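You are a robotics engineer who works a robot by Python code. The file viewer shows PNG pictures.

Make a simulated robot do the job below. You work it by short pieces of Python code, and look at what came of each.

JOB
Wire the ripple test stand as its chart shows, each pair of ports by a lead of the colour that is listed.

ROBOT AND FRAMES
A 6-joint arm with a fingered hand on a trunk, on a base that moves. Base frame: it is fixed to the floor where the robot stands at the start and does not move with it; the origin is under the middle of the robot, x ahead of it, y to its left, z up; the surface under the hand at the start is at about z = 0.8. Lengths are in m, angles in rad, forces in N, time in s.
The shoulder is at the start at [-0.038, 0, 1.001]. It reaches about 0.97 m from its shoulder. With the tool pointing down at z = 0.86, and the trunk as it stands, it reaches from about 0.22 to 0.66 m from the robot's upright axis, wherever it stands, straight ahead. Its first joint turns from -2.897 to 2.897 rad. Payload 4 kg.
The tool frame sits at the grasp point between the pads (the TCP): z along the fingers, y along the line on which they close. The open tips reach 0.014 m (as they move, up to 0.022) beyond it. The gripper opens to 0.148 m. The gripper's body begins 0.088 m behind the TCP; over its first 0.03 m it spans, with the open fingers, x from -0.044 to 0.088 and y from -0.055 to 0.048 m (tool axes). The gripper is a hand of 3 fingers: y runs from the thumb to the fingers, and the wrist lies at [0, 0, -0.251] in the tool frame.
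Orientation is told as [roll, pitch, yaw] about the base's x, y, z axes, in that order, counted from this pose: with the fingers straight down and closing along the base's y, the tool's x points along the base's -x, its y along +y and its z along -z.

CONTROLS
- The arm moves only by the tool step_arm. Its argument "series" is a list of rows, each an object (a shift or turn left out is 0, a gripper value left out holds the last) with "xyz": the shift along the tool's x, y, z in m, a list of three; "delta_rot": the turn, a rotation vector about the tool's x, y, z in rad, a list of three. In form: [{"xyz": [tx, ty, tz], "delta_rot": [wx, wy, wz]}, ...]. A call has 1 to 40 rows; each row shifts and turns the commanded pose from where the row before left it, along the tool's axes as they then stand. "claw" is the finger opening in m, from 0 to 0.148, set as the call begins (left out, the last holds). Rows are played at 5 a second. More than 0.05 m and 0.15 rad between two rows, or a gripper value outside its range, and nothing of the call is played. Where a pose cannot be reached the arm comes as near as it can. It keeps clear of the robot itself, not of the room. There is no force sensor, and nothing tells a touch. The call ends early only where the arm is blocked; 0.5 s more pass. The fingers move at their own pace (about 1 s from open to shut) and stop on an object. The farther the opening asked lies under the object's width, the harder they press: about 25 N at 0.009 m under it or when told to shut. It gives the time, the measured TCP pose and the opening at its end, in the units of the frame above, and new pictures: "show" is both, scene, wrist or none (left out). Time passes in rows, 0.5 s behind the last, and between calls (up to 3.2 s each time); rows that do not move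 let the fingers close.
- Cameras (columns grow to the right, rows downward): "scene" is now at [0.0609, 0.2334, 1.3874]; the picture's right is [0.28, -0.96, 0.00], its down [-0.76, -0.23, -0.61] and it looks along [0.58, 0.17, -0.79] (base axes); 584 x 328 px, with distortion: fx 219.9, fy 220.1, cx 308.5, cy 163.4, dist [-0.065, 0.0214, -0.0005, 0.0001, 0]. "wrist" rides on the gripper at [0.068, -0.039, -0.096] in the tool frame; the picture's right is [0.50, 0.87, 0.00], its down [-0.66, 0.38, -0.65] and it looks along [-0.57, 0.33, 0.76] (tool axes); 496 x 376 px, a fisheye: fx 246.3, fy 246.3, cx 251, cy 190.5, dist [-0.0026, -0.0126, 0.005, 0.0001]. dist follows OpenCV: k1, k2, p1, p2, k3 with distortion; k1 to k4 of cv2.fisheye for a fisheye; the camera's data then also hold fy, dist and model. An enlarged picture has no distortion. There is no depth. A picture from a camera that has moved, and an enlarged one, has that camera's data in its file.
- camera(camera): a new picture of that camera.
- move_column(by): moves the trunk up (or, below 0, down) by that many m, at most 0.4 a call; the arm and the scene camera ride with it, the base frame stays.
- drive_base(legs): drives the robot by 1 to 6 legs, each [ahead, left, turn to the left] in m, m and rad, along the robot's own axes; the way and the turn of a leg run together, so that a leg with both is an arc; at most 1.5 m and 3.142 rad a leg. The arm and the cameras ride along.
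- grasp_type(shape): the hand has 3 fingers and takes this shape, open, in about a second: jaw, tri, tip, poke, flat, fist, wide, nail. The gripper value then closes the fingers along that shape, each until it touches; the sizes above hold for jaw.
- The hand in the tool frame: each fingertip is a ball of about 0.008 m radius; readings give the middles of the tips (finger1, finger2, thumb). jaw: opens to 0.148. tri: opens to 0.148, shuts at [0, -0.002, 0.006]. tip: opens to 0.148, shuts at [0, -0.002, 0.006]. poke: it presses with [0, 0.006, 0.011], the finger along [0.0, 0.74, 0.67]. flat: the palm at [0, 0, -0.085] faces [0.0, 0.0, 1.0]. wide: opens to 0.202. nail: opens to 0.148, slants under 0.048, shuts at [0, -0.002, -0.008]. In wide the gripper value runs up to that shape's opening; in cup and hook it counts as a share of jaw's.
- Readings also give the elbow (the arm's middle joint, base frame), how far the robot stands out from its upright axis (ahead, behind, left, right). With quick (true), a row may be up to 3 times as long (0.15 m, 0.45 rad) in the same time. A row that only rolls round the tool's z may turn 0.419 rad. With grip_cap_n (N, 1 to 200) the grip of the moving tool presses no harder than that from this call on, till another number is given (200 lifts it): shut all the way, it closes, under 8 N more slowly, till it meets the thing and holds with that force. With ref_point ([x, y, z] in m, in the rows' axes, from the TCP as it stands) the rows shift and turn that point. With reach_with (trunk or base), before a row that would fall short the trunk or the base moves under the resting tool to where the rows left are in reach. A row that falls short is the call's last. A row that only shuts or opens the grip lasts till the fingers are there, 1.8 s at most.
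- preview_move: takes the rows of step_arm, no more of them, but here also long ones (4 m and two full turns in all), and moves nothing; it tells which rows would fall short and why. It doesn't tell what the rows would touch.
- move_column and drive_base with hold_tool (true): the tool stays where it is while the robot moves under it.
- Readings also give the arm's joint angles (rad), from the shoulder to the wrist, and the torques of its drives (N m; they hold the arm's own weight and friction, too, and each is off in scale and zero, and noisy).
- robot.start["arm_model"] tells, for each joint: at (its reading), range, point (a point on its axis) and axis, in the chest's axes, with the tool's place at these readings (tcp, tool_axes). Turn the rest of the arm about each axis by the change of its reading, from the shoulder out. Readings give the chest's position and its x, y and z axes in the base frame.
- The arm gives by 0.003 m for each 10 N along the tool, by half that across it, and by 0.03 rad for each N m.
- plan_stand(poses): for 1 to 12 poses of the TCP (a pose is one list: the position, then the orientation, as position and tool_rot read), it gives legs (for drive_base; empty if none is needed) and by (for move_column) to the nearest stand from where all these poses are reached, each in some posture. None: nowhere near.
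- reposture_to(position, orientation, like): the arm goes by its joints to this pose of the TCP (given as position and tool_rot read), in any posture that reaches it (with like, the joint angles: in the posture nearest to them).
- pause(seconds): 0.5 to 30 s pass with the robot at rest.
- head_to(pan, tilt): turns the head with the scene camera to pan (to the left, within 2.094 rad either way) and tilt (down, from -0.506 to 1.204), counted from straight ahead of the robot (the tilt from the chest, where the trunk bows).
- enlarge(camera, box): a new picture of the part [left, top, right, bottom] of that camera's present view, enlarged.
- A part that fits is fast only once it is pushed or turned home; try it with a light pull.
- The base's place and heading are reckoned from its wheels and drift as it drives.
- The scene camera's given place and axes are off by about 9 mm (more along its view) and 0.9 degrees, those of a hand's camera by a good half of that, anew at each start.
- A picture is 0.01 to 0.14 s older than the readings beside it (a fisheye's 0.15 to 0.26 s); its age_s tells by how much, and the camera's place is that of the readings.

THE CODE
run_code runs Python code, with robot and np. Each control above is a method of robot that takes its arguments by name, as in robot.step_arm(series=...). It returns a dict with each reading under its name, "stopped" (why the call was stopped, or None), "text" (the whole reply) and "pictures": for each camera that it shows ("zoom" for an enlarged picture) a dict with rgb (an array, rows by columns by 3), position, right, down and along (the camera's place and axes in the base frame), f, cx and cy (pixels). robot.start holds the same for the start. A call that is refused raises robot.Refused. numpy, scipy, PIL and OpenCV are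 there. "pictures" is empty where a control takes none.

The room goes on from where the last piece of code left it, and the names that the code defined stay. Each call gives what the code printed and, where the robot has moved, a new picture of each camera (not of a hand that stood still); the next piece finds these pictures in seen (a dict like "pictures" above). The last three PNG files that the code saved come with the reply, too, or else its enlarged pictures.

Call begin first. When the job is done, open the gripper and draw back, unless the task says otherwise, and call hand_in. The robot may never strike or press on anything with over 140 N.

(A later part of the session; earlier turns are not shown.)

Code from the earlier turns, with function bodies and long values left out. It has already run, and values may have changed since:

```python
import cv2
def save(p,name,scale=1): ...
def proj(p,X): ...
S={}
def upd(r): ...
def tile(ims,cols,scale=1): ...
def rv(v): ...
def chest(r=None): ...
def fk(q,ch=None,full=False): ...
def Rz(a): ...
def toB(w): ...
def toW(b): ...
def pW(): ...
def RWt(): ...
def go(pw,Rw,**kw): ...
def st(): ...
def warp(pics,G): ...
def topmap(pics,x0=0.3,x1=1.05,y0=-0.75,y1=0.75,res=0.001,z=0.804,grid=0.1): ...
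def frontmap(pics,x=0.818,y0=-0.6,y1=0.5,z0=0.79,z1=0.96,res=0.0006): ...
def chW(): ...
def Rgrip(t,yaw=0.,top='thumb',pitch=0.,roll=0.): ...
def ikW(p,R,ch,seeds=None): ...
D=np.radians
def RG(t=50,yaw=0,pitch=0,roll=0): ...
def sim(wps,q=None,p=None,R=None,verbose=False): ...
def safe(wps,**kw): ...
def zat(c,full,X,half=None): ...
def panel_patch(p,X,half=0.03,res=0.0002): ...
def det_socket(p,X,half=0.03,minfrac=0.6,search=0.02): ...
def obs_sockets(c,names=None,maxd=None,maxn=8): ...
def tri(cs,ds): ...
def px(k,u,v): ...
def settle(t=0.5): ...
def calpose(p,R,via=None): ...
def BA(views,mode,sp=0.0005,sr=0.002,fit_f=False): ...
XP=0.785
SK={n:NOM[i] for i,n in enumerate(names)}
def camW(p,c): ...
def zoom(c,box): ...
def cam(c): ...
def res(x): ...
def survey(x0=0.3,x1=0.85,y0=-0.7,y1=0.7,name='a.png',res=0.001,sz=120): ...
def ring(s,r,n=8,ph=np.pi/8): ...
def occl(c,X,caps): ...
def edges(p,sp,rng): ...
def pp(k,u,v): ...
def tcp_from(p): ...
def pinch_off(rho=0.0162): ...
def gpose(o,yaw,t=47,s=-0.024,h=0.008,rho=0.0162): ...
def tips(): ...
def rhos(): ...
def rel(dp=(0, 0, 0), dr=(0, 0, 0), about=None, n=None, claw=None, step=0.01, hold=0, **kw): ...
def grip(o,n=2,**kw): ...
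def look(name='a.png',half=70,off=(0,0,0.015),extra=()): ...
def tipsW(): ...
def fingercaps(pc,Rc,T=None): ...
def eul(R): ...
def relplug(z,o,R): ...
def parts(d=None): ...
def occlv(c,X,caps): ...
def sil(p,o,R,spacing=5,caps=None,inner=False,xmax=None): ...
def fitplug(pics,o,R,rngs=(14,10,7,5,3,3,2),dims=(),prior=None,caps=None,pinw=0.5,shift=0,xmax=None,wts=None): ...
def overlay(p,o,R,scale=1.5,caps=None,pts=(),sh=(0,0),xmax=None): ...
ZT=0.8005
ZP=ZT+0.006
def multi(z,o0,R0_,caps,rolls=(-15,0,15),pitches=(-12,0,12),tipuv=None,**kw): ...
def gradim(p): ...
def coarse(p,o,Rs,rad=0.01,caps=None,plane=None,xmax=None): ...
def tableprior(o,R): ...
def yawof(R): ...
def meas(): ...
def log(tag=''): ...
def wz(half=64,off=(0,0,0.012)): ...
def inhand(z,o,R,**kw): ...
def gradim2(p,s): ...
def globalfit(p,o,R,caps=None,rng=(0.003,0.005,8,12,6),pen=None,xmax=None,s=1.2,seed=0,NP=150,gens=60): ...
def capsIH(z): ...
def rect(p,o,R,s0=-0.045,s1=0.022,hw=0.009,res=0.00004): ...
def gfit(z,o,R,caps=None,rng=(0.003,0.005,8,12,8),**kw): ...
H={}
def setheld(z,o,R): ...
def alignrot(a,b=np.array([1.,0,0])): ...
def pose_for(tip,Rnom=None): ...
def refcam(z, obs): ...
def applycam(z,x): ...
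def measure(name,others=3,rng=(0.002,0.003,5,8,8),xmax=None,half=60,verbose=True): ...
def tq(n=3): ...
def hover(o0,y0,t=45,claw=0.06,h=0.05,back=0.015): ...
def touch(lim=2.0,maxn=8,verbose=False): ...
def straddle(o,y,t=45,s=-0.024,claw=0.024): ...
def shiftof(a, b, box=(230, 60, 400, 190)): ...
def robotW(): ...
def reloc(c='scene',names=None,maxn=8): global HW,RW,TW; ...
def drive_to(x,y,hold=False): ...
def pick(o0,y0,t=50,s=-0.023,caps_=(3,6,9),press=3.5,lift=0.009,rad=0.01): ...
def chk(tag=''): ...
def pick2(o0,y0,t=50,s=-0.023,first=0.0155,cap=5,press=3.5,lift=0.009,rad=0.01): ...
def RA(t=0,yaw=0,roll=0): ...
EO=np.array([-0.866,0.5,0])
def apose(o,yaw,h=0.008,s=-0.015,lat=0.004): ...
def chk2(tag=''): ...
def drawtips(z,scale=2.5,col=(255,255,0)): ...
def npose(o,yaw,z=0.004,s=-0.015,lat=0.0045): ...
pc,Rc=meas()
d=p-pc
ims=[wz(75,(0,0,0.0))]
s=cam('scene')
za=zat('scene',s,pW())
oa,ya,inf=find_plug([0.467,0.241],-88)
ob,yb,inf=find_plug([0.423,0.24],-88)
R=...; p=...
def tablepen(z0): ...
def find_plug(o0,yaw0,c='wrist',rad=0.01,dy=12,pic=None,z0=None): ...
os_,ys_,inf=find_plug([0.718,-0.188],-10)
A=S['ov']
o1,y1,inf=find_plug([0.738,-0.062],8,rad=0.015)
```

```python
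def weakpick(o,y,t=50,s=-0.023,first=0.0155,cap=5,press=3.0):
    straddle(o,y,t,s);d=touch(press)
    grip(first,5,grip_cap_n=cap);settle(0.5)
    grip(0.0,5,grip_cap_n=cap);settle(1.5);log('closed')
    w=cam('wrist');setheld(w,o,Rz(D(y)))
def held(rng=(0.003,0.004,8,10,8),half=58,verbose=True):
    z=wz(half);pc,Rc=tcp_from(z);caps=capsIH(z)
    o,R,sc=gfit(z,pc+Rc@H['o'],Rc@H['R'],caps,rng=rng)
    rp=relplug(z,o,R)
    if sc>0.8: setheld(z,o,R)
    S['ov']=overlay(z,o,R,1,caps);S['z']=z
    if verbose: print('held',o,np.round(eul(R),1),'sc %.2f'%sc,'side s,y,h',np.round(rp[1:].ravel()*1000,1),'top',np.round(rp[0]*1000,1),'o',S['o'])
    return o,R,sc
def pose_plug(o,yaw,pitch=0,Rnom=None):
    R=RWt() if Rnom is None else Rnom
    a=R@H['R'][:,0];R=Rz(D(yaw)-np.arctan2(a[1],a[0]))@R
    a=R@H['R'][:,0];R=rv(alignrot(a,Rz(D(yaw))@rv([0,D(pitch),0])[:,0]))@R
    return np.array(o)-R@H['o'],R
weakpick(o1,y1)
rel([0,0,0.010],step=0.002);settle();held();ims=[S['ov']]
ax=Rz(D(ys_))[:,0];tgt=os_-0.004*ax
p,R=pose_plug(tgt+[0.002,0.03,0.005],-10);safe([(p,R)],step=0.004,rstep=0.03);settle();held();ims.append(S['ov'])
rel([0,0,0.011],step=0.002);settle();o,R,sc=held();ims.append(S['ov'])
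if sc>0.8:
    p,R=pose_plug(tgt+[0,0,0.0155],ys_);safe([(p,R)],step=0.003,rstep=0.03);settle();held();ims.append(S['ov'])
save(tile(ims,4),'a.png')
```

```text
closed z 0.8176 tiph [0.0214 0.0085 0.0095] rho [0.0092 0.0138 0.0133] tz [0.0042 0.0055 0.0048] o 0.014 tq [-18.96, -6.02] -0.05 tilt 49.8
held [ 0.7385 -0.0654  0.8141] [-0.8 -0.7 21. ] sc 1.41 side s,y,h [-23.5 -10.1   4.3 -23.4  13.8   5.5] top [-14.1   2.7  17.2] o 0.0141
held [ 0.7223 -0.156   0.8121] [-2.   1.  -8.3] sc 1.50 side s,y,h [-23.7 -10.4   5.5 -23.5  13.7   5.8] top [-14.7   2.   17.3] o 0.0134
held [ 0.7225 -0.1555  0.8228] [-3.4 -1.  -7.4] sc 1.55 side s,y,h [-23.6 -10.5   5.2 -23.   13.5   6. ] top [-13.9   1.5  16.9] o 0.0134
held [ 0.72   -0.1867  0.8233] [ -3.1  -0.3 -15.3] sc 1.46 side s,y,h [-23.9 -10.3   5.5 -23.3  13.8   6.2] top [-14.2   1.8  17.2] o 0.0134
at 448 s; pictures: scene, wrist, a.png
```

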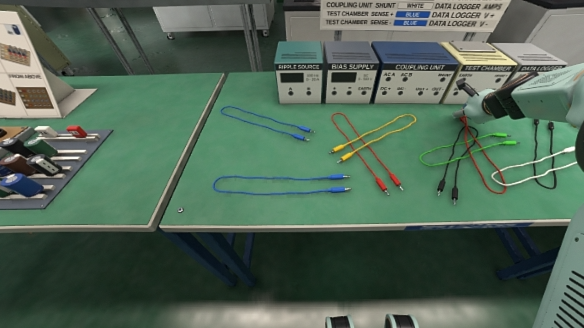

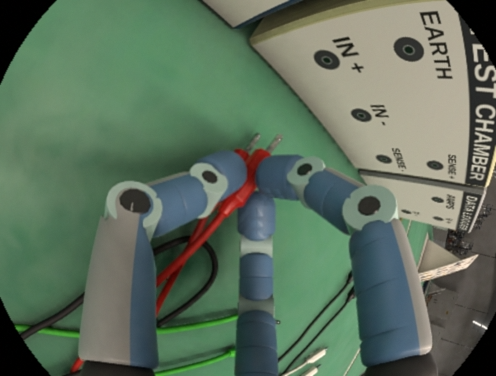

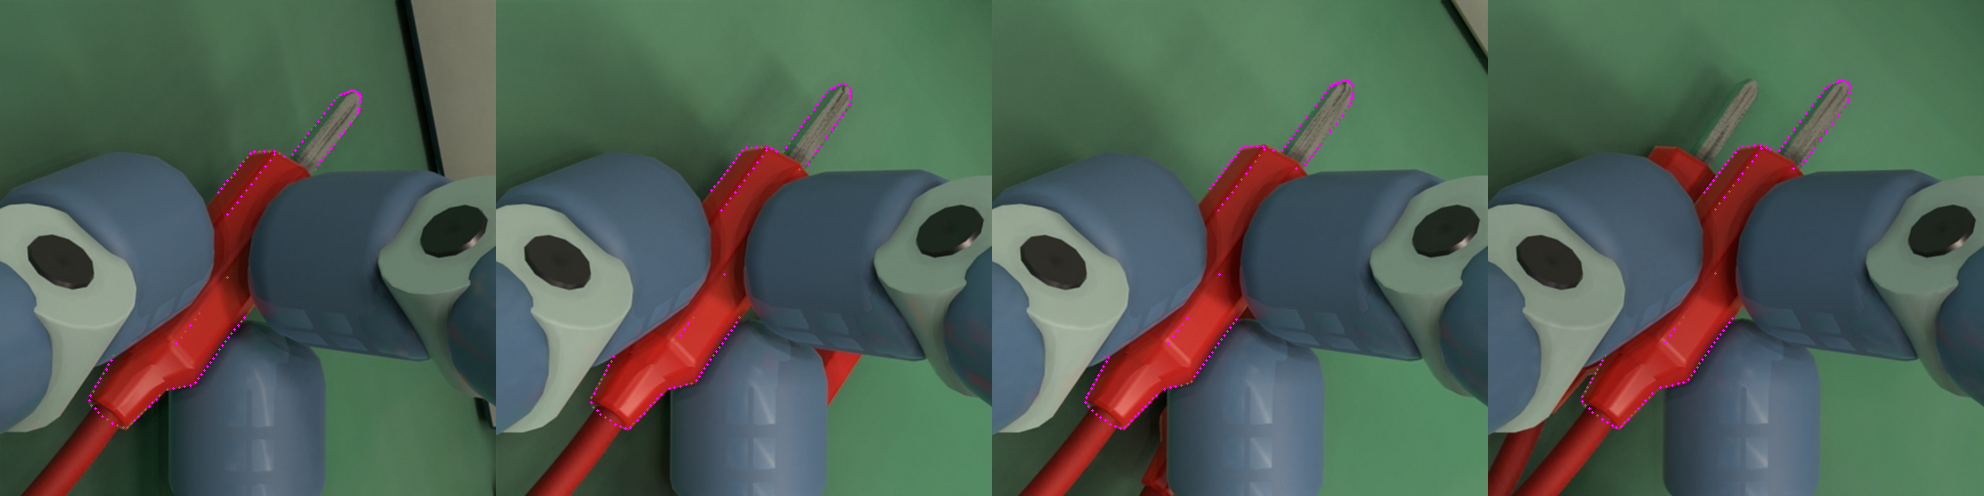

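```python
o_,y_,inf=find_plug(os_,ys_,rad=0.003,dy=3);print('support',o_,y_,inf)
rel([0,-0.001,-0.002],step=0.002);settle();ims=[]
for i in range(4):
    rel([0,0,-0.0015]);settle();held();print(S['r']['joint torques'][1],meas()[0]);ims.append(S['z'])
save(tile(ims,4),'a.png')
```

```text
support [ 0.7191 -0.1856  0.8065] -10.951562648752859 {'sc': np.float64(1.07), 'dz': np.float64(-0.1), 'pitch': np.float64(-0.1)}
held [ 0.7205 -0.1887  0.8188] [ -4.   -0.  -14.9] sc 1.36 side s,y,h [-24.1 -10.1   5.8 -23.3  14.    6.9] top [-14.4   1.7  17.7] o 0.0134
-19.42 [ 0.6982 -0.1797  0.8325]
held [ 0.7213 -0.187   0.8169] [ -6.4  -1.5 -14.3] sc 1.34 side s,y,h [-24.9  -9.5   6.3 -23.9  14.5   8.4] top [-14.8   1.8  18.4] o 0.0133
-18.78 [ 0.698  -0.1786  0.8298]
held [ 0.7198 -0.1878  0.8169] [ -6.4  -1.6 -14. ] sc 1.31 side s,y,h [-25.1  -9.2   5.5 -23.9  14.2   7.1] top [-14.9   2.   17.6] o 0.0132
-17.47 [ 0.6965 -0.1788  0.8295]
held [ 0.7197 -0.1868  0.8186] [-11.4  -1.1 -14.7] sc 1.28 side s,y,h [-24.1 -10.3   2.6 -23.4  12.9   5.8] top [-16.8  -1.3  14.4] o 0.0123
-16.01 [ 0.6971 -0.1779  0.829 ]
at 453 s; pictures: scene, wrist, a.png
```

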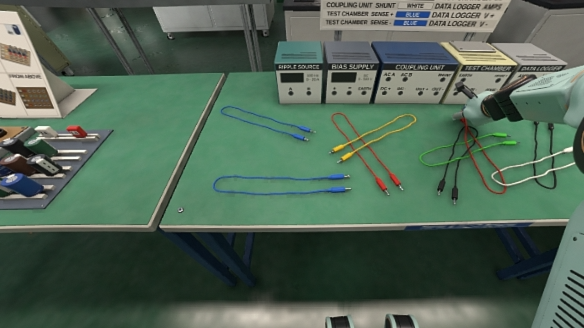

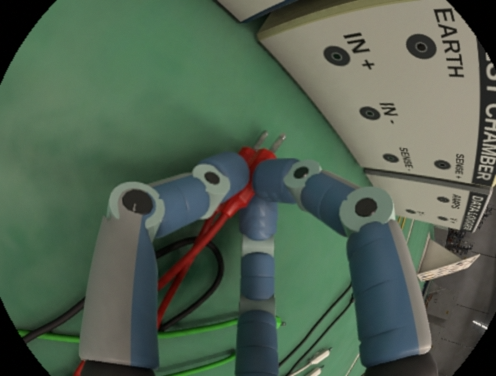

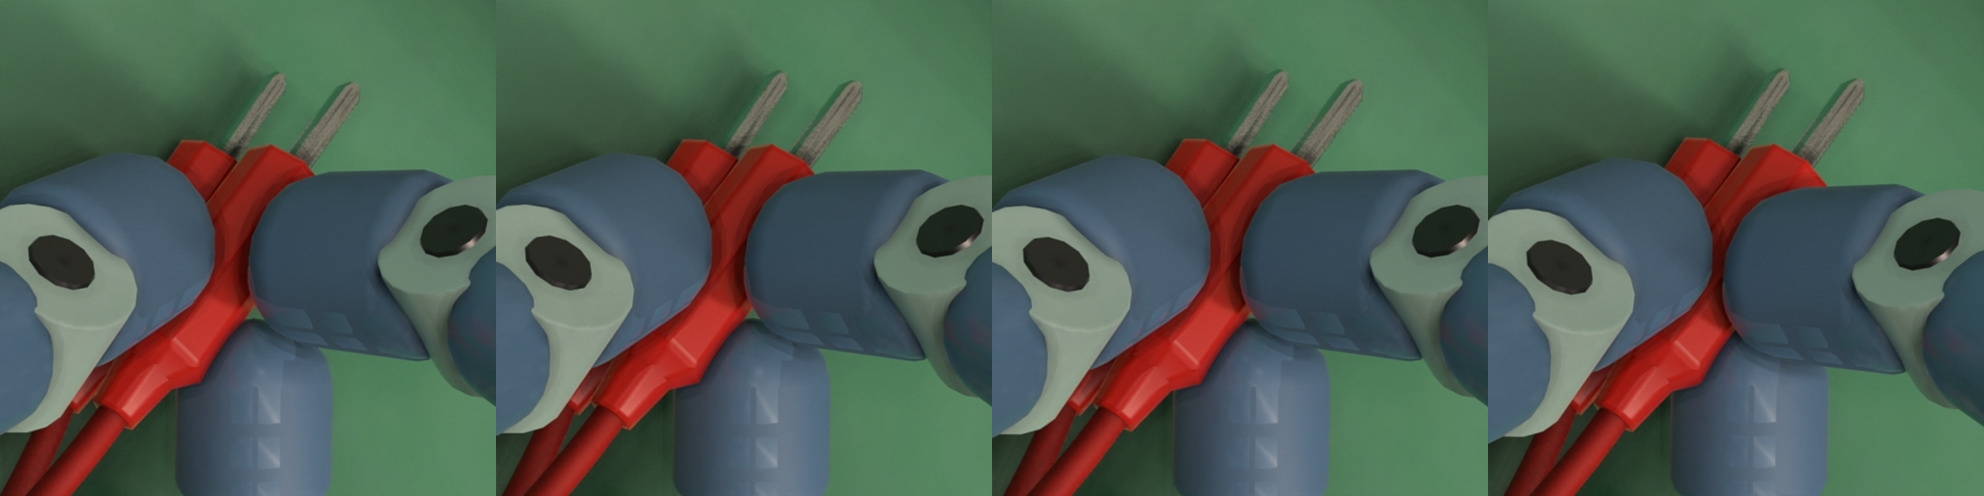

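```python
rel([0,0,0.0025]);settle();log('eased');ims=[]
grip(0.0195,3,grip_cap_n=200);settle();log('open');ims.append(wz(58))
rel([0,0,-0.0065],step=0.002);settle();log('lower');ims.append(wz(58))
grip(0.0155,5,grip_cap_n=6);settle(0.5);log('first');ims.append(wz(58))
grip(0.0,5,grip_cap_n=6);settle(1.5);log('closed');ims.append(wz(58))
save(tile(ims,4),'a.png')
```

```text
eased z 0.8299 tiph [0.0328 0.0229 0.0214] rho [0.0062 0.0129 0.0128] tz [0.0018 0.0047 0.0052] o 0.0123 tq [-18.74, -6.38] -0.63 tilt 48.0
open z 0.8298 tiph [0.0382 0.019  0.02  ] rho [0.0172 0.0178 0.0167] tz [0.0058 0.006  0.0052] o 0.0193 tq [-19.28, -7.09] -0.9 tilt 48.0
lower z 0.8232 tiph [0.0316 0.0124 0.0134] rho [0.0172 0.0178 0.0167] tz [0.0058 0.006  0.0052] o 0.0193 tq [-19.45, -6.74] -0.8 tilt 48.0
first z 0.8248 tiph [0.0314 0.0157 0.0157] rho [0.0136 0.0147 0.015 ] tz [0.0046 0.0048 0.0052] o 0.0168 tq [-17.75, -5.96] -0.27 tilt 48.1
closed z 0.8249 tiph [0.0315 0.0158 0.0162] rho [0.0136 0.0147 0.0148] tz [0.0046 0.0048 0.0049] o 0.0168 tq [-17.48, -5.51] -0.22 tilt 48.1
at 463 s; pictures: scene, wrist, a.png
```

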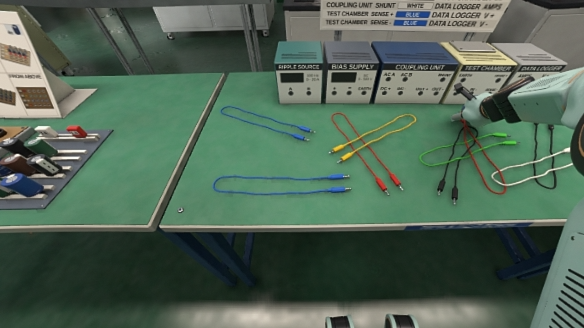

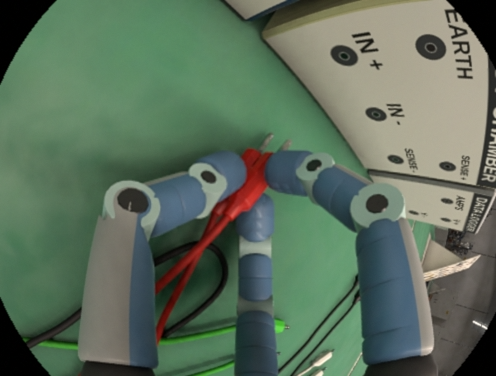

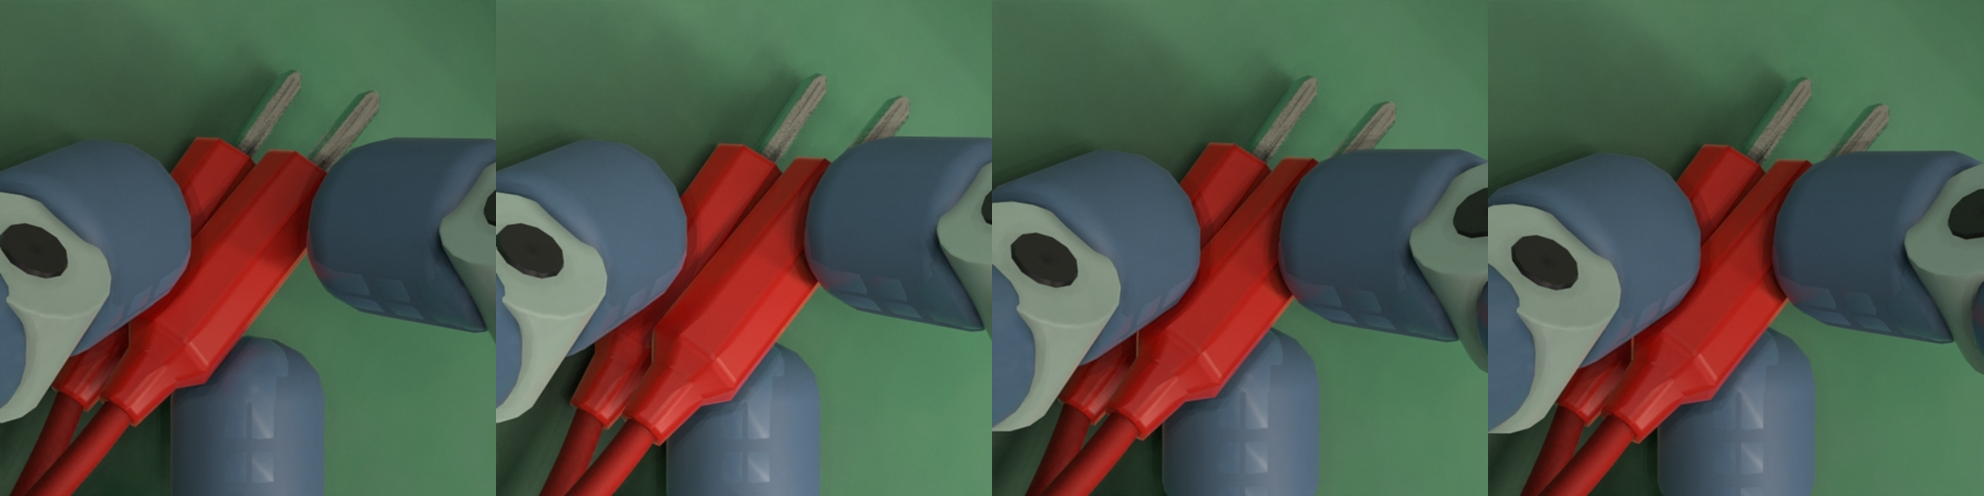

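```python
w=cam('wrist');setheld(w,np.array([0.7195,-0.189,0.8185]),Rz(D(-18)))
ims=[]
rel([0,0,0.008],step=0.002);settle();log('lift');held();ims.append(S['ov'])
settle(4);log('wait');held();ims.append(S['ov'])
rel([0,0.03,0],step=0.005);settle();log('side');held();ims.append(S['ov'])
rel([0,0,0.015],step=0.005);settle();log('up');held();ims.append(S['ov'])
save(tile(ims,4),'a.png')
```

```text
lift z 0.8308 tiph [0.0359 0.0218 0.0211] rho [0.0111 0.0135 0.0158] tz [0.004 0.005 0.005] o 0.0154 tq [-19.38, -7.08] -0.93 tilt 47.9
held [ 0.7179 -0.1892  0.8223] [  3.8   6.2 -20.5] sc 1.60 side s,y,h [-23.  -10.4  -1.6 -24.6  14.6  -4.2] top [-13.7   2.9  12.8] o 0.0154
wait z 0.8307 tiph [0.0357 0.0217 0.021 ] rho [0.0119 0.0135 0.0158] tz [0.005 0.005 0.005] o 0.0153 tq [-19.53, -7.32] -1.0 tilt 47.9
held [ 0.7177 -0.1888  0.8223] [  1.5   8.  -21.4] sc 1.58 side s,y,h [-22.4 -10.9  -2.7 -24.4  14.1  -4.4] top [-12.5   2.1  12.5] o 0.0153
side z 0.8310 tiph [0.0376 0.022  0.0213] rho [0.0135 0.0135 0.0137] tz [0.0043 0.005  0.0057] o 0.0158 tq [-18.78, -7.18] -0.95 tilt 48.0
held [ 0.7191 -0.1575  0.8227] [  3.6   7.1 -20.3] sc 1.71 side s,y,h [-22.8 -10.5  -2.3 -23.3  12.6  -4.4] top [-12.2   3.4  14. ] o 0.0158
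up z 0.8451 tiph [0.0517 0.036  0.0354] rho [0.0135 0.0135 0.0137] tz [0.0043 0.005  0.0057] o 0.0157 tq [-18.71, -6.94] -1.08 tilt 47.9
held [ 0.7185 -0.1563  0.8377] [  3.5   6.4 -20.1] sc 1.70 side s,y,h [-22.8 -10.5  -2.3 -23.1  12.7  -4.3] top [-11.8   3.3  13.9] o 0.0157
at 472 s; pictures: scene, wrist, a.png
```

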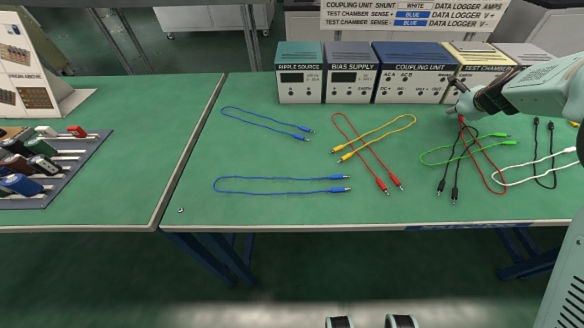

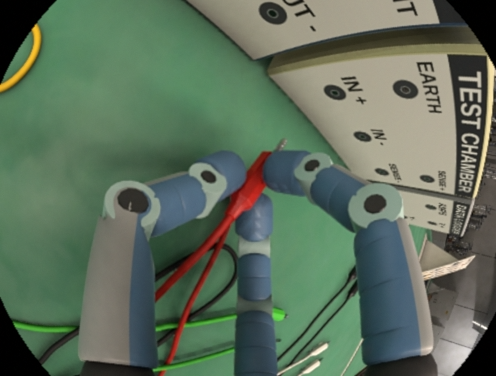

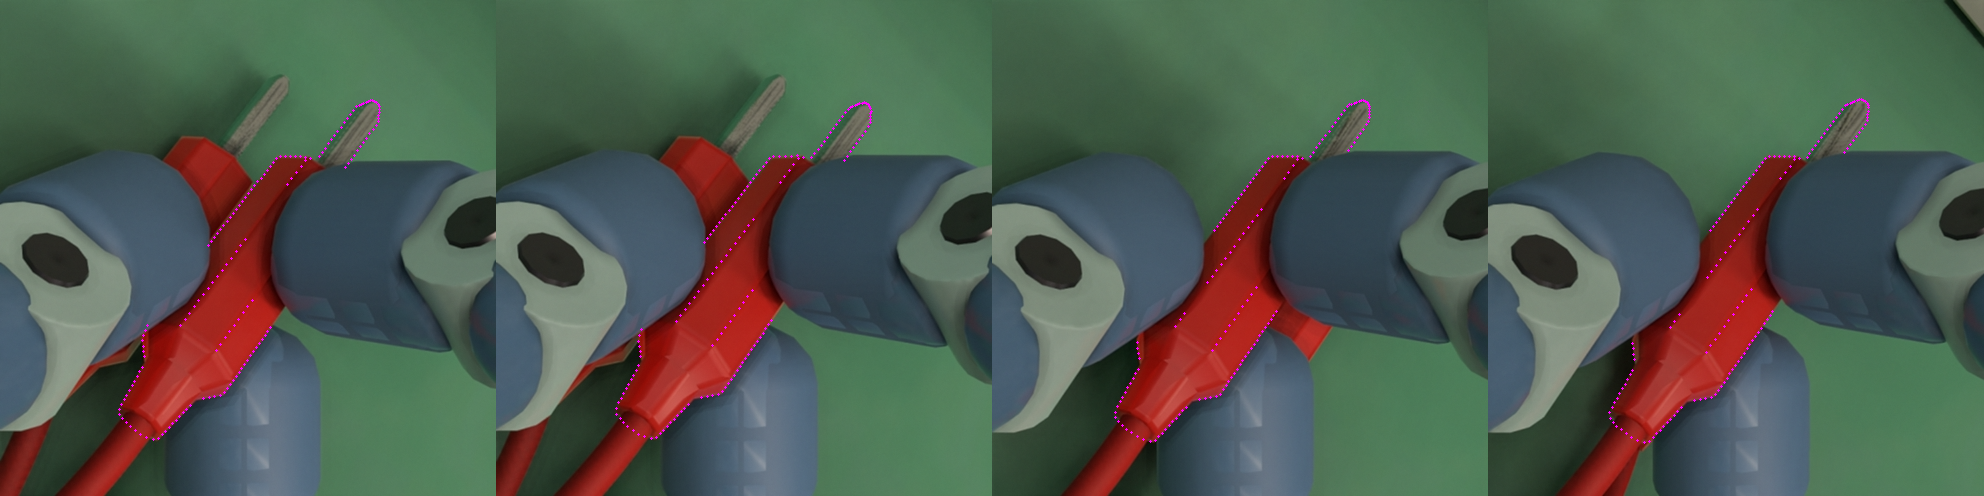

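```python
p,R=pose_for(SK['OP']-[0.04,0.04,0.004]);safe([(p,R)],step=0.005,rstep=0.03);settle();o,R,sc=held();A=S['ov']
if sc>0.8:
    p,R=pose_for(SK['OP']-[0.022,0,0]);p2,R2=pose_for(SK['OP']-[0.010,0,0]);safe([(p,R),(p2,R2)],step=0.005,rstep=0.03);settle(1);st()
    e,R=measure('OP');print(relplug(S['z'],S['op'],R));save(S['ov'],'a.png')
```

```text
held [ 0.7266 -0.097   0.8448] [ 4.2  1.1 -0.1] sc 1.62 side s,y,h [-22.3 -10.7  -3.  -23.2  12.4  -4.8] top [-12.3   3.   13.6] o 0.0151
W [ 0.7344 -0.0545  0.851 ] q [ 0.367  0.415  0.     1.506  1.477  0.38  -0.562] o 0.0151 err [0.0015 0.0044]
tip-sock mm [-8.92  1.01  0.03] pitch,yaw [0.  0.8] sc 1.60 obs ['OP', 'DCM', 'IP'] dc [-0.9  1.3  0.7] o 0.0151 H [ 6.8  6.  22.5]
[[-0.0124  0.0031  0.014 ]
 [-0.0226 -0.0104 -0.0027]
 [-0.0231  0.0128 -0.0044]]
at 480 s; pictures: scene, wrist, a.png
```

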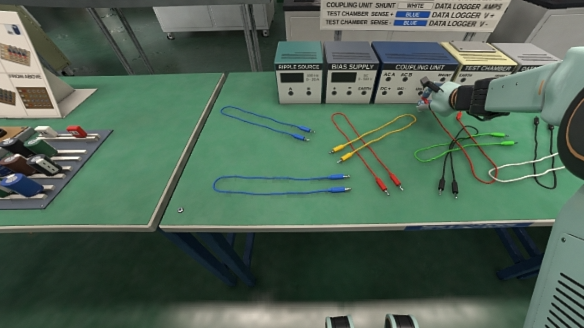

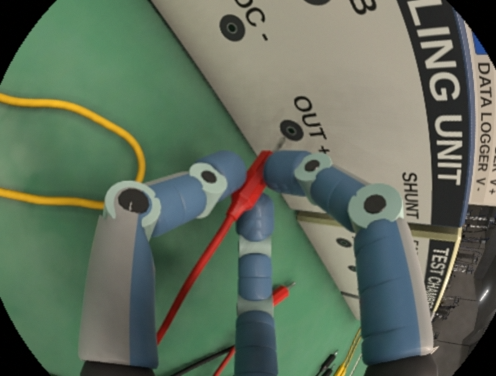

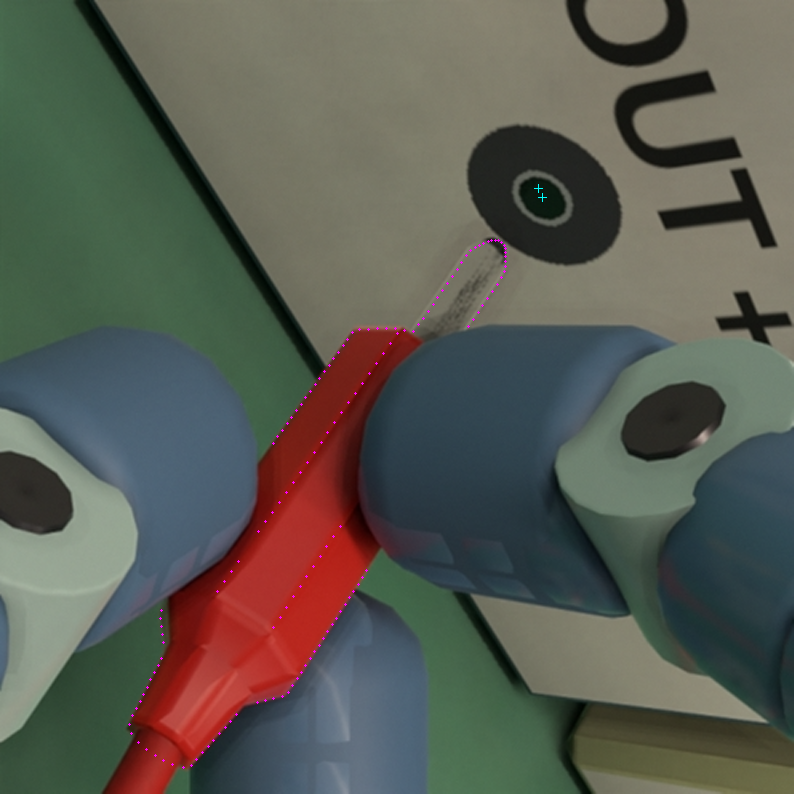

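```python
def crop(z,X,half=70,scale=3):
    u,v=proj(z,X)[0];M=np.array([[scale,0,scale*(half-u)],[0,scale,scale*(half-v)]],float)
    return cv2.warpAffine(z['rgb'],M,(2*half*scale,2*half*scale),flags=cv2.INTER_CUBIC)
def tqs(n=4): return np.mean([settle(0.5)['joint torques'] for i in range(n)],0)
def force(t1,t0):
    pp,RR,pts,axs=fk(S['q'],chW(),True);J=np.array([np.cross(axs[i],pp-pts[i]) for i in (0,1,3)])
    return np.linalg.solve(J,(t1-t0)[[0,1,3]])
ims=[]
rel([0.005,-0.0016,-0.0007],step=0.002);t0=tqs();e,R=measure('OP',others=1);ims.append(crop(S['z'],SK['OP']))
for i in range(3):
    rel([0.002,0,0],step=0.002);t1=tqs(2);e,R=measure('OP',others=1,xmax=XP);print('F',force(t1,t0));ims.append(crop(S['z'],SK['OP']))
save(tile(ims,4),'a.png')
```

```text
tip-sock mm [-3.79 -0.97  0.11] pitch,yaw [-1.3 -0.2] sc 1.53 obs ['OP', 'DCM'] dc [-0.   1.3  1.1] o 0.016 H [ 7.   6.3 21.9]
tip-sock mm [-1.85 -0.93  0.32] pitch,yaw [-2.9  1.1] sc 1.53 obs ['OP', 'DCM'] dc [ 0.4 -0.2 -0.4] o 0.016 H [ 6.8  6.5 22.6]
F [-1.0363  0.0599  0.3743]
tip-sock mm [ 0.41 -0.37  1.98] pitch,yaw [-5.3  2.8] sc 1.55 obs ['OP', 'DCM'] dc [ 0.5  0.3 -0.4] o 0.016 H [ 7.2  6.7 22.8]
F [-0.7016 -0.1566  0.4042]
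tip-sock mm [ 1.88 -0.83  0.98] pitch,yaw [-2.5  1. ] sc 1.60 obs ['OP', 'DCM'] dc [-0.3  0.  -1.4] o 0.016 H [ 7.1  6.4 22.2]
F [-0.9986  0.2952  0.4642]
at 488 s; pictures: scene, wrist, a.png
```

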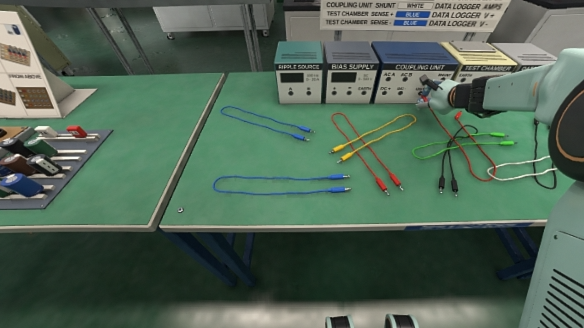

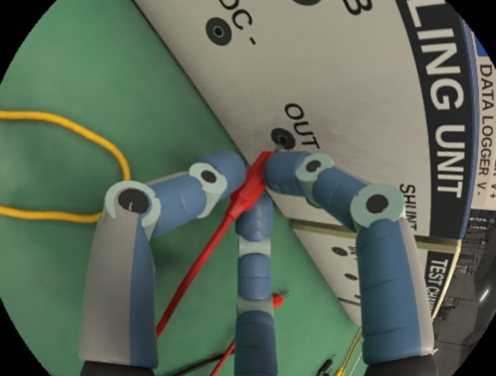

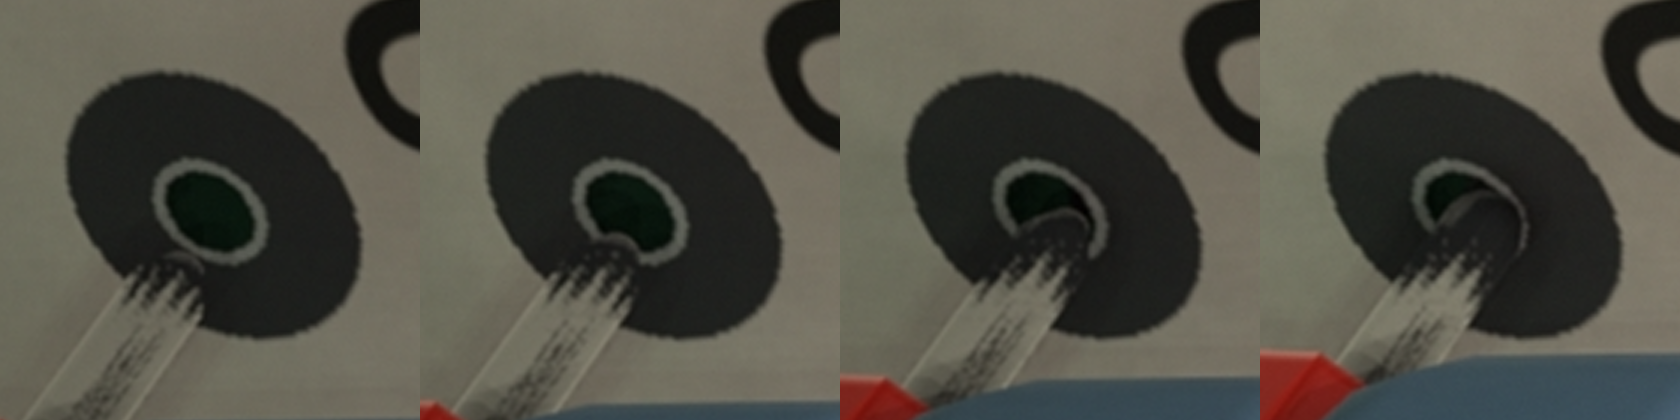

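```python
ims=[]
for i in range(8):
    rel([0.0025,0.0007 if i==0 else 0,0],step=0.002);t1=tqs(2);F=force(t1,t0)
    z=wz(60,(0,0,0.012));pc,Rc=tcp_from(z);o=pc+Rc@H['o']
    o2,R2,sc=gfit(z,o,Rc@H['R'],capsIH(z),rng=(0.003,0.002,5,6,8),xmax=XP)
    print(i,'front gap mm %.1f (fit %.1f)'%(1000*(XP-o[0]),1000*(XP-o2[0])),np.round((o2-SK['OP'])[1:]*1000,1),np.round(eul(R2)[1:],1),'sc %.2f'%sc,'F',np.round(F,1),S['o'],rhos());ims.append(z)
    if F[0]<-8 or F[0]>8: break
save(tile(ims,4),'a.png')
```

```text
0 front gap mm 14.0 (fit 13.1) [-0.2 -1.3] [-3.8  2.9] sc 1.58 F [-1.1  0.1  0.4] 0.0163 [0.0128 0.0133 0.0148]
1 front gap mm 12.0 (fit 12.9) [-1.  -0.2] [ 2.  -2.4] sc 1.64 F [0.2 0.7 0.7] 0.0168 [0.0128 0.0127 0.0139]
2 front gap mm 9.7 (fit 10.5) [-1.3 -0.9] [-0.5  0.6] sc 1.71 F [2.  0.4 0.5] 0.0167 [0.0113 0.0127 0.0144]
3 front gap mm 7.4 (fit 8.0) [-1.6 -0.8] [-1.8  1. ] sc 1.77 F [0.7 0.3 0.3] 0.0164 [0.0113 0.0127 0.0144]
4 front gap mm 6.0 (fit 6.4) [-1.5 -0.8] [-2.8  1.8] sc 1.83 F [1.6 0.6 0.4] 0.0172 [0.012  0.0125 0.0138]
5 front gap mm 3.1 (fit 3.6) [-1.3 -0.6] [-3.3  2.8] sc 1.70 F [3.7 0.4 0.7] 0.0174 [0.0113 0.0136 0.0148]
6 front gap mm 2.1 (fit 5.0) [-0.1 -0.5] [-1.8  1.2] sc 1.74 F [5.1 0.3 1.1] 0.017 [0.0113 0.013  0.0148]
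7 front gap mm -1.9 (fit 3.2) [1.2 1.7] [-6.2  4.8] sc 1.50 F [3.7 0.3 1. ] 0.0165 [0.0118 0.0133 0.0148]
at 502 s; pictures: scene, wrist, a.png
```

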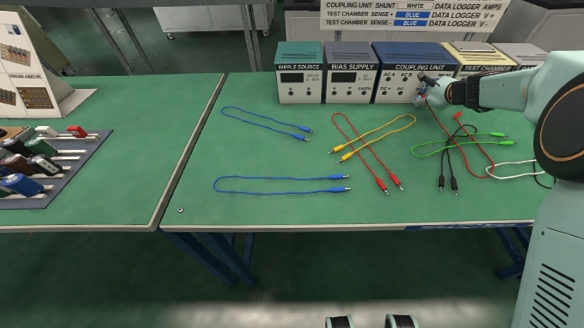

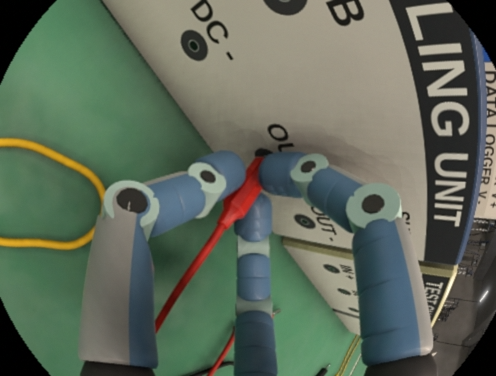

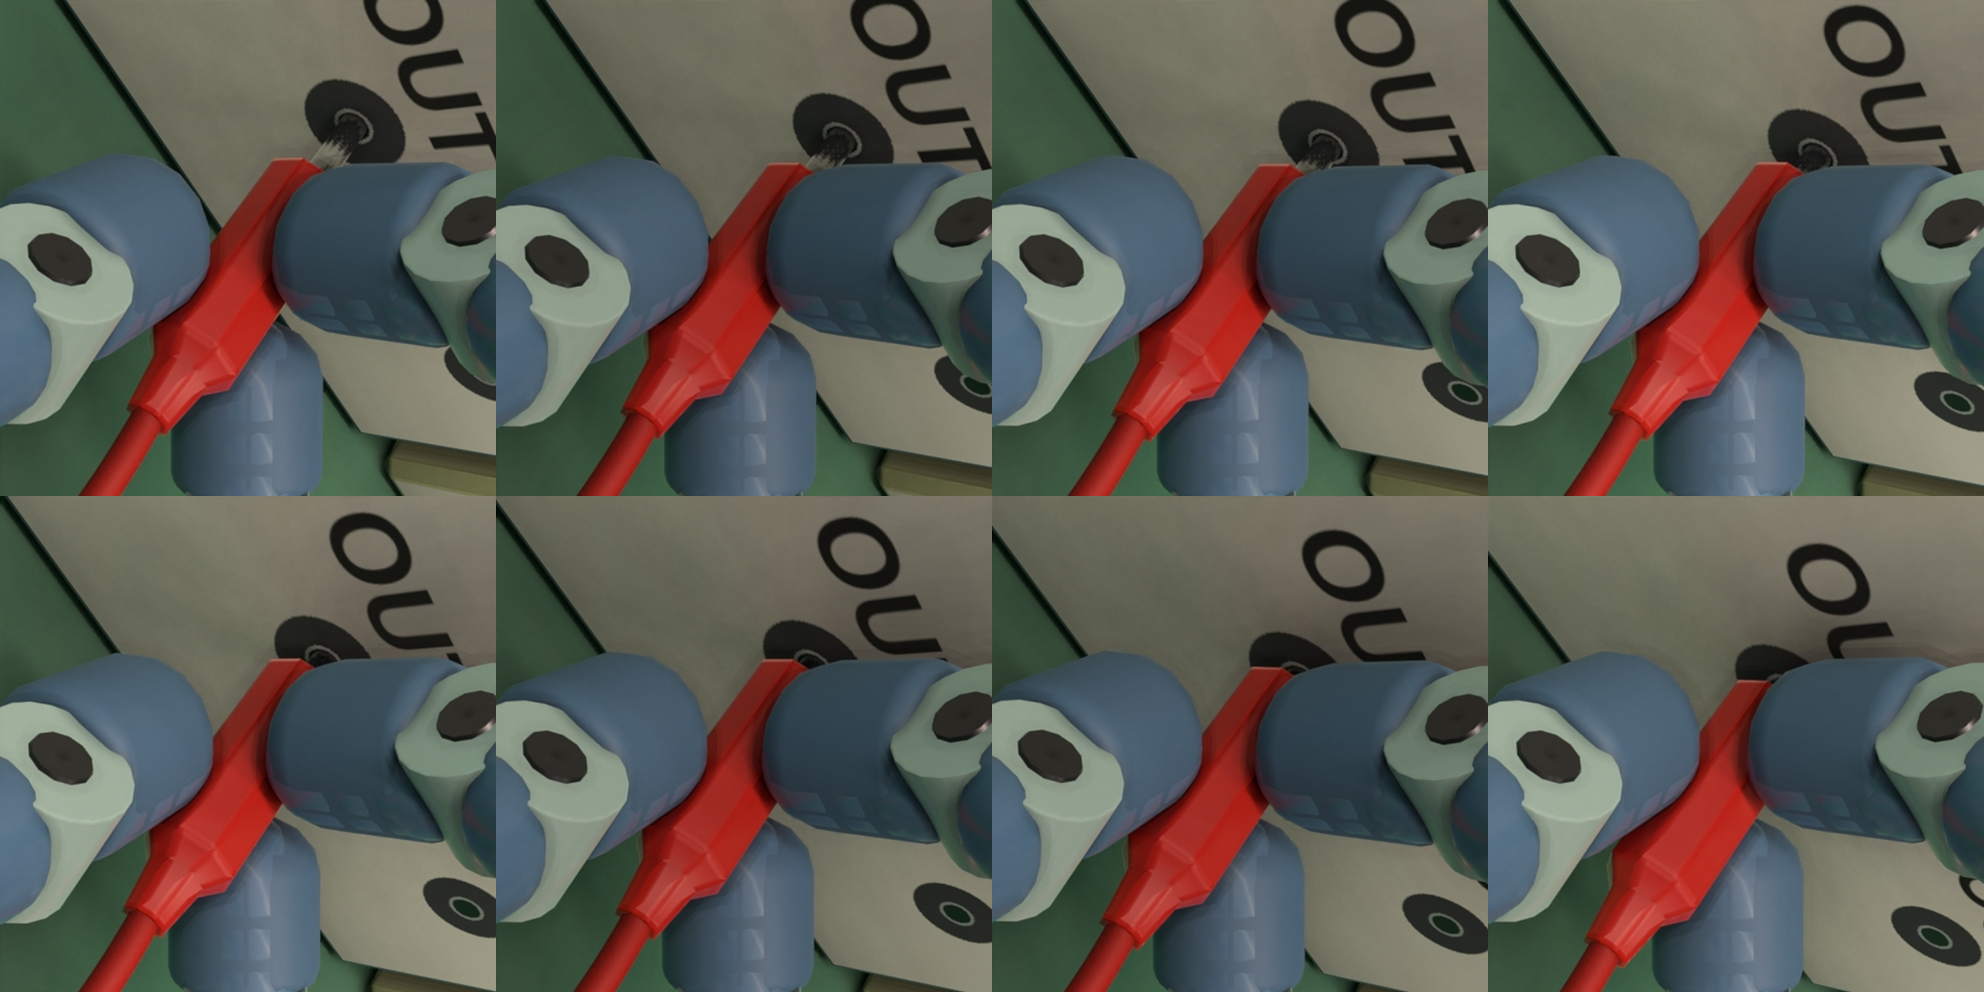

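```python
rel([-0.001,0,0]);grip(0.024,3,grip_cap_n=200);rel([-0.016,0,0.002],step=0.004);settle();log('back')
def seat(name,show=True,half=55):
    # how far the plug's front face stands from the panel
    w=cam('wrist');z=zat('wrist',w,SK[name]-[0.015,0,0],half);obs={}
    v=det_socket(z,SK[name],half=0.02,minfrac=0.25,search=0.003)
    if v: obs[name]=v
    z=applycam(z,refcam(z,obs) if obs else np.zeros(6));pc,Rc=tcp_from(z);caps=fingercaps(pc,Rc);caps=(caps[0],caps[1]*0.92)
    def pen(o,R):
        c=o+R[:,:,0]*((XP+0.003-o[:,0])/R[:,0,0])[:,None]
        return 0.05*(((c[:,1:]-SK[name][1:])/0.0007)**2).sum(1)
    best=None
    for g in (0.0,0.004):
        o,R,sc=globalfit(z,SK[name]-[g,0,0],np.eye(3),caps,rng=(0.003,0.003,6,6,22),pen=pen,xmax=XP-0.0002,NP=100,gens=50)
        o,R,sc=globalfit(z,o,R,caps,rng=(0.0006,0.001,2,3,6),pen=pen,xmax=XP-0.0002,NP=50,gens=30,s=1.0)
        if best is None or sc>best[2]: best=(o,R,sc)
    o,R,sc=best;S['ov']=overlay(z,o,R,1.5,caps,xmax=XP);S['z']=z;S['op']=o;S['Rp']=R
    print(name,'gap mm %.1f'%(1000*(XP-o[0])),'lat',np.round((o-SK[name])[1:]*1000,1),'rpy',np.round(eul(R),1),'sc %.2f'%sc,'disc',bool(v))
    return XP-o[0]
seat('OP');save(S['ov'],'a.png')
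s=cam('scene');save(zat('scene',s,SK['OP']),'b.png',1.5)
```

```text
back z 0.8527 tiph [0.0651 0.0409 0.0414] rho [0.02   0.0196 0.0199] tz [0.0063 0.0061 0.0054] o 0.0238 tq [-19.37, -7.03] -0.11 tilt 55.4
OP gap mm 3.7 lat [-0.4 -0.4] rpy [ 2.9 -2.6  1.4] sc 1.73 disc True
at 505 s; pictures: scene, wrist, a.png, b.png
```

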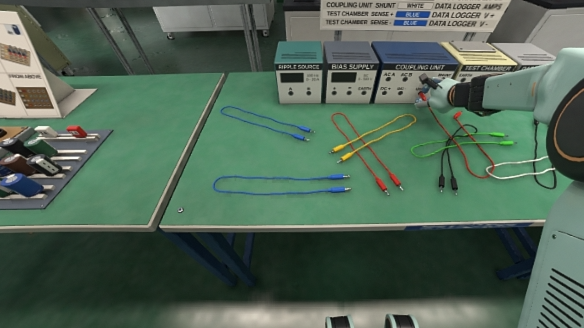

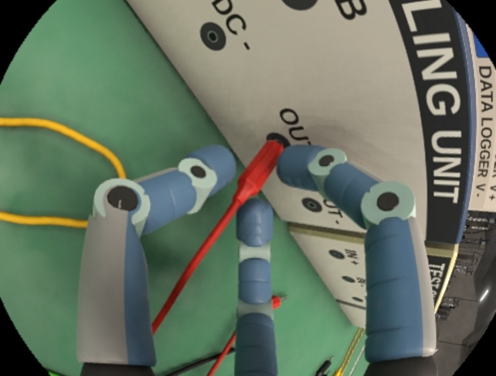

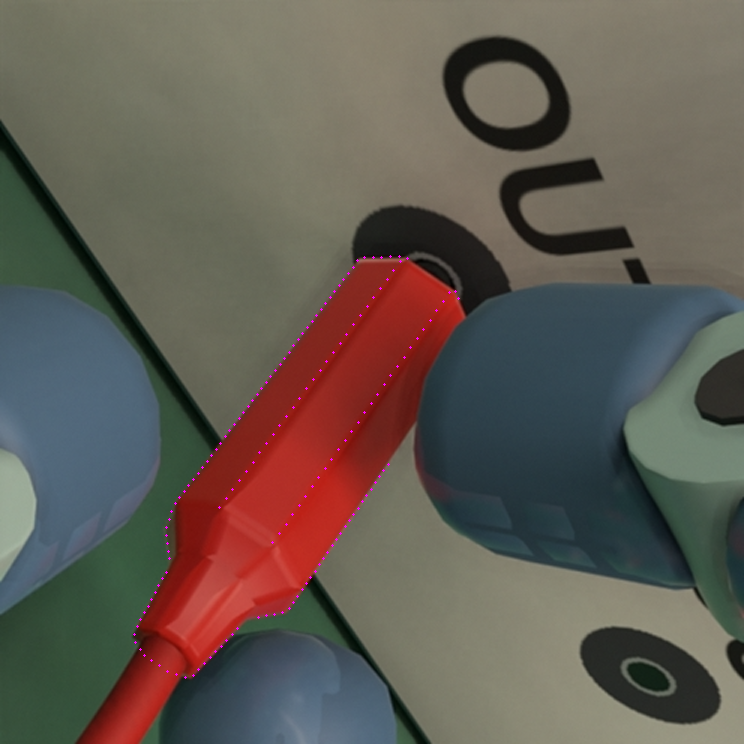

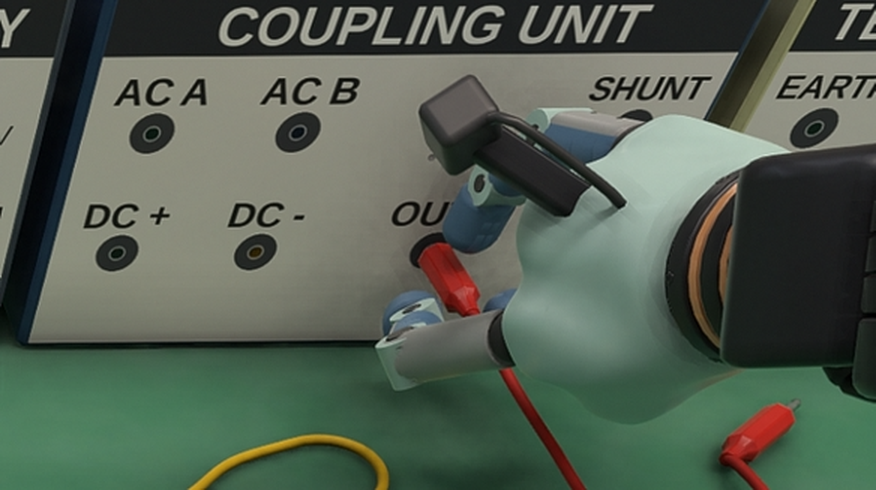

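```python
def regrip(o,R,s=-0.035,h=-0.002,rho=0.011,cap=12):
    pc,Rc=meas();P=o+s*R[:,0]+[0,0,h];d=P-(pc+Rc@pinch_off(rho));rel(d,step=0.004);settle()
    grip(0.0,5,grip_cap_n=cap);settle(1);print('regrip',np.round(d*1000,1),S['o'],rhos(),np.round(((meas()[0]+tips()@Rc.T-o)@R)*1000,1).tolist())
regrip(S['op'],S['Rp'])
t0=tqs(3);x0=meas()[0][0];ims=[]
for i in range(7):
    rel([0.0015,0,0],step=0.0015);F=force(tqs(2),t0);print(i,'dx %.1f'%(1000*(meas()[0][0]-x0)),np.round(F,1),S['o'],rhos());ims.append(wz(50,(0,0,0.015)))
    if F[0]>12: break
save(tile(ims,4),'a.png',0.8)
```

```text
regrip [-3.  -2.1 -2.8] 0.0077 [0.0106 0.0115 0.0126] [[-25.0, -0.4, 11.7], [-34.8, -10.9, -0.2], [-35.5, 10.3, -2.0]]
0 dx 0.2 [1.4 0.4 0.6] 0.0079 [0.0105 0.0094 0.0126]
1 dx 0.8 [5.6 0.3 0.4] 0.0083 [0.0102 0.0112 0.0129]
2 dx 1.7 [ 7.4  0.3 -0.1] 0.0076 [0.0094 0.0114 0.0129]
3 dx 1.9 [ 9.4 -0.3 -0.4] 0.0082 [0.0095 0.0114 0.0129]
4 dx 3.5 [7.3 0.1 0.3] 0.0087 [0.0095 0.0114 0.0129]
5 dx 5.3 [ 7.1 -0.3  0.9] 0.0086 [0.0095 0.0114 0.0129]
6 dx 5.5 [ 9.  -0.4  0.6] 0.0084 [0.0095 0.0114 0.0129]
at 521 s; pictures: scene, wrist, a.png
```

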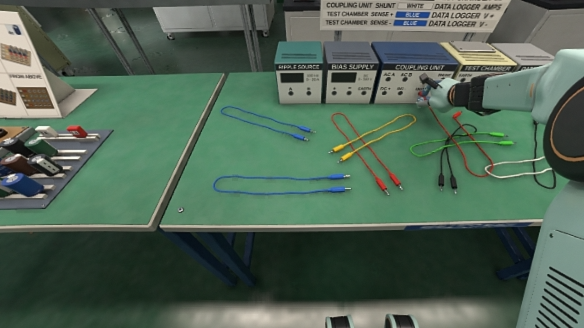

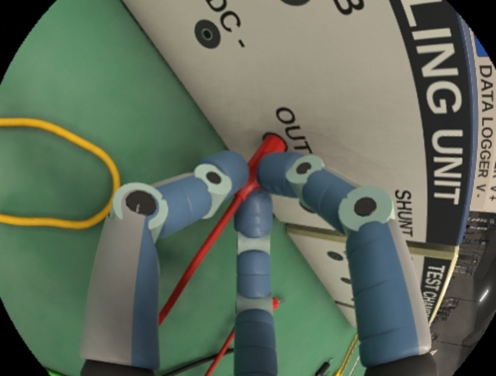

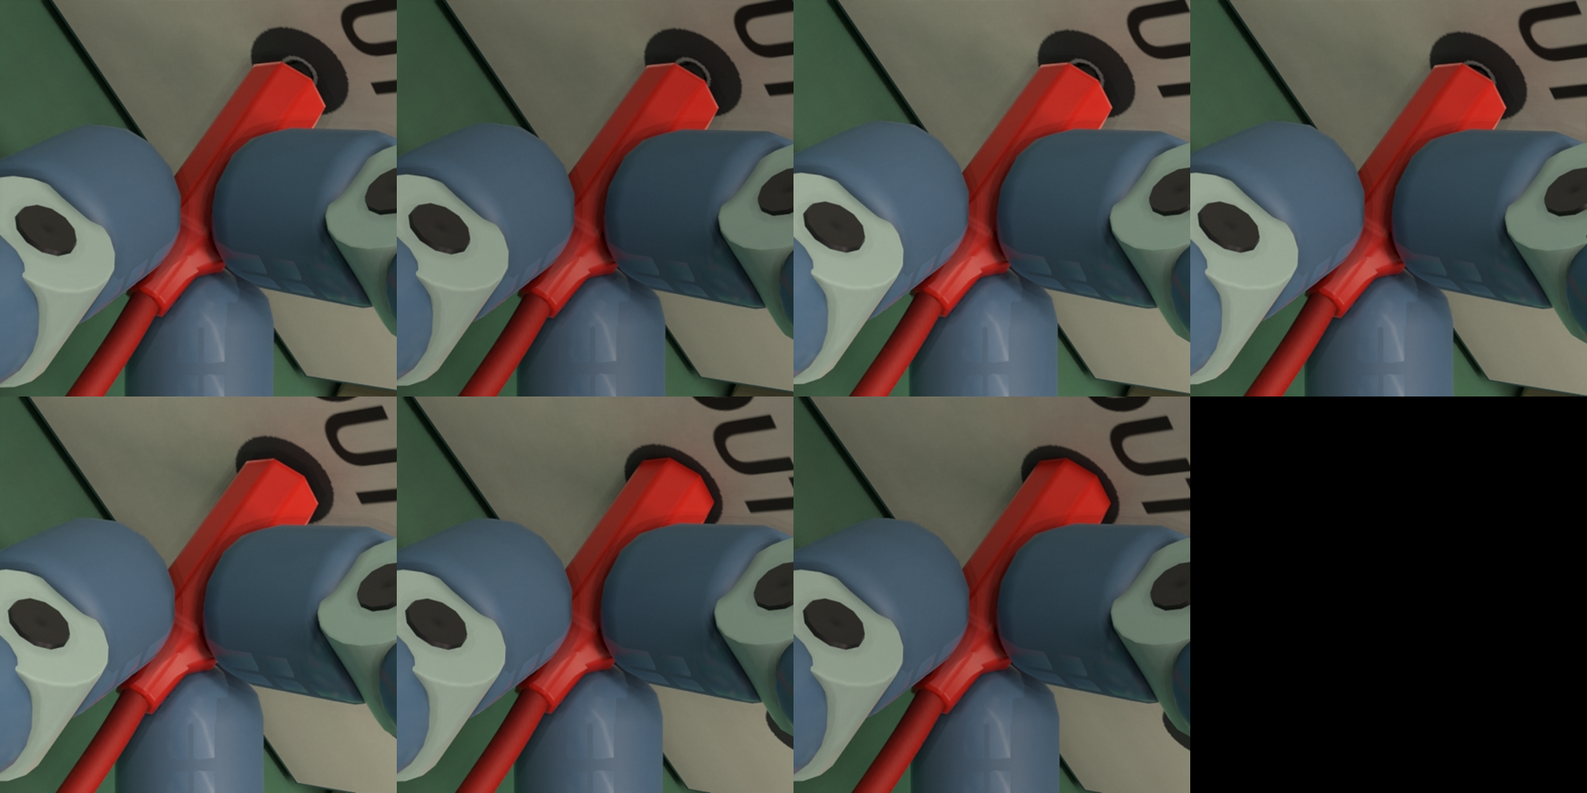

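```python
for i in range(2):
    rel([0.0012,0,0],step=0.0015);F=force(tqs(2),t0);print(i,'dx %.1f'%(1000*(meas()[0][0]-x0)),np.round(F,1))
    if F[0]>12: break
for i in range(8):
    rel([-0.0015,0,0],step=0.0015);F=force(tqs(2),t0);print('back',i,'dx %.1f'%(1000*(meas()[0][0]-x0)),np.round(F,1))
    if F[0]<-2: break
A=wz(50,(0,0,0.015))
grip(0.024,3,grip_cap_n=200);rel([-0.006,0,0.002],step=0.004);settle()
seat('OP');save(tile([S['ov'],A['rgb']],2),'a.png')
```

```text
0 dx 5.7 [12.3 -1.   0.1]
back 0 dx 5.5 [ 9.9 -0.4  0.6]
back 1 dx 5.4 [ 8.2 -0.3  0.4]
back 2 dx 5.1 [ 5.  0. -0.]
back 3 dx 5.2 [1.4 0.4 0.6]
back 4 dx 4.5 [-2.3 -0.2  0.1]
OP gap mm -1.6 lat [-0.2 -0.1] rpy [-3.3 -5.1  3.7] sc 1.55 disc True
at 533 s; pictures: scene, wrist, a.png
```

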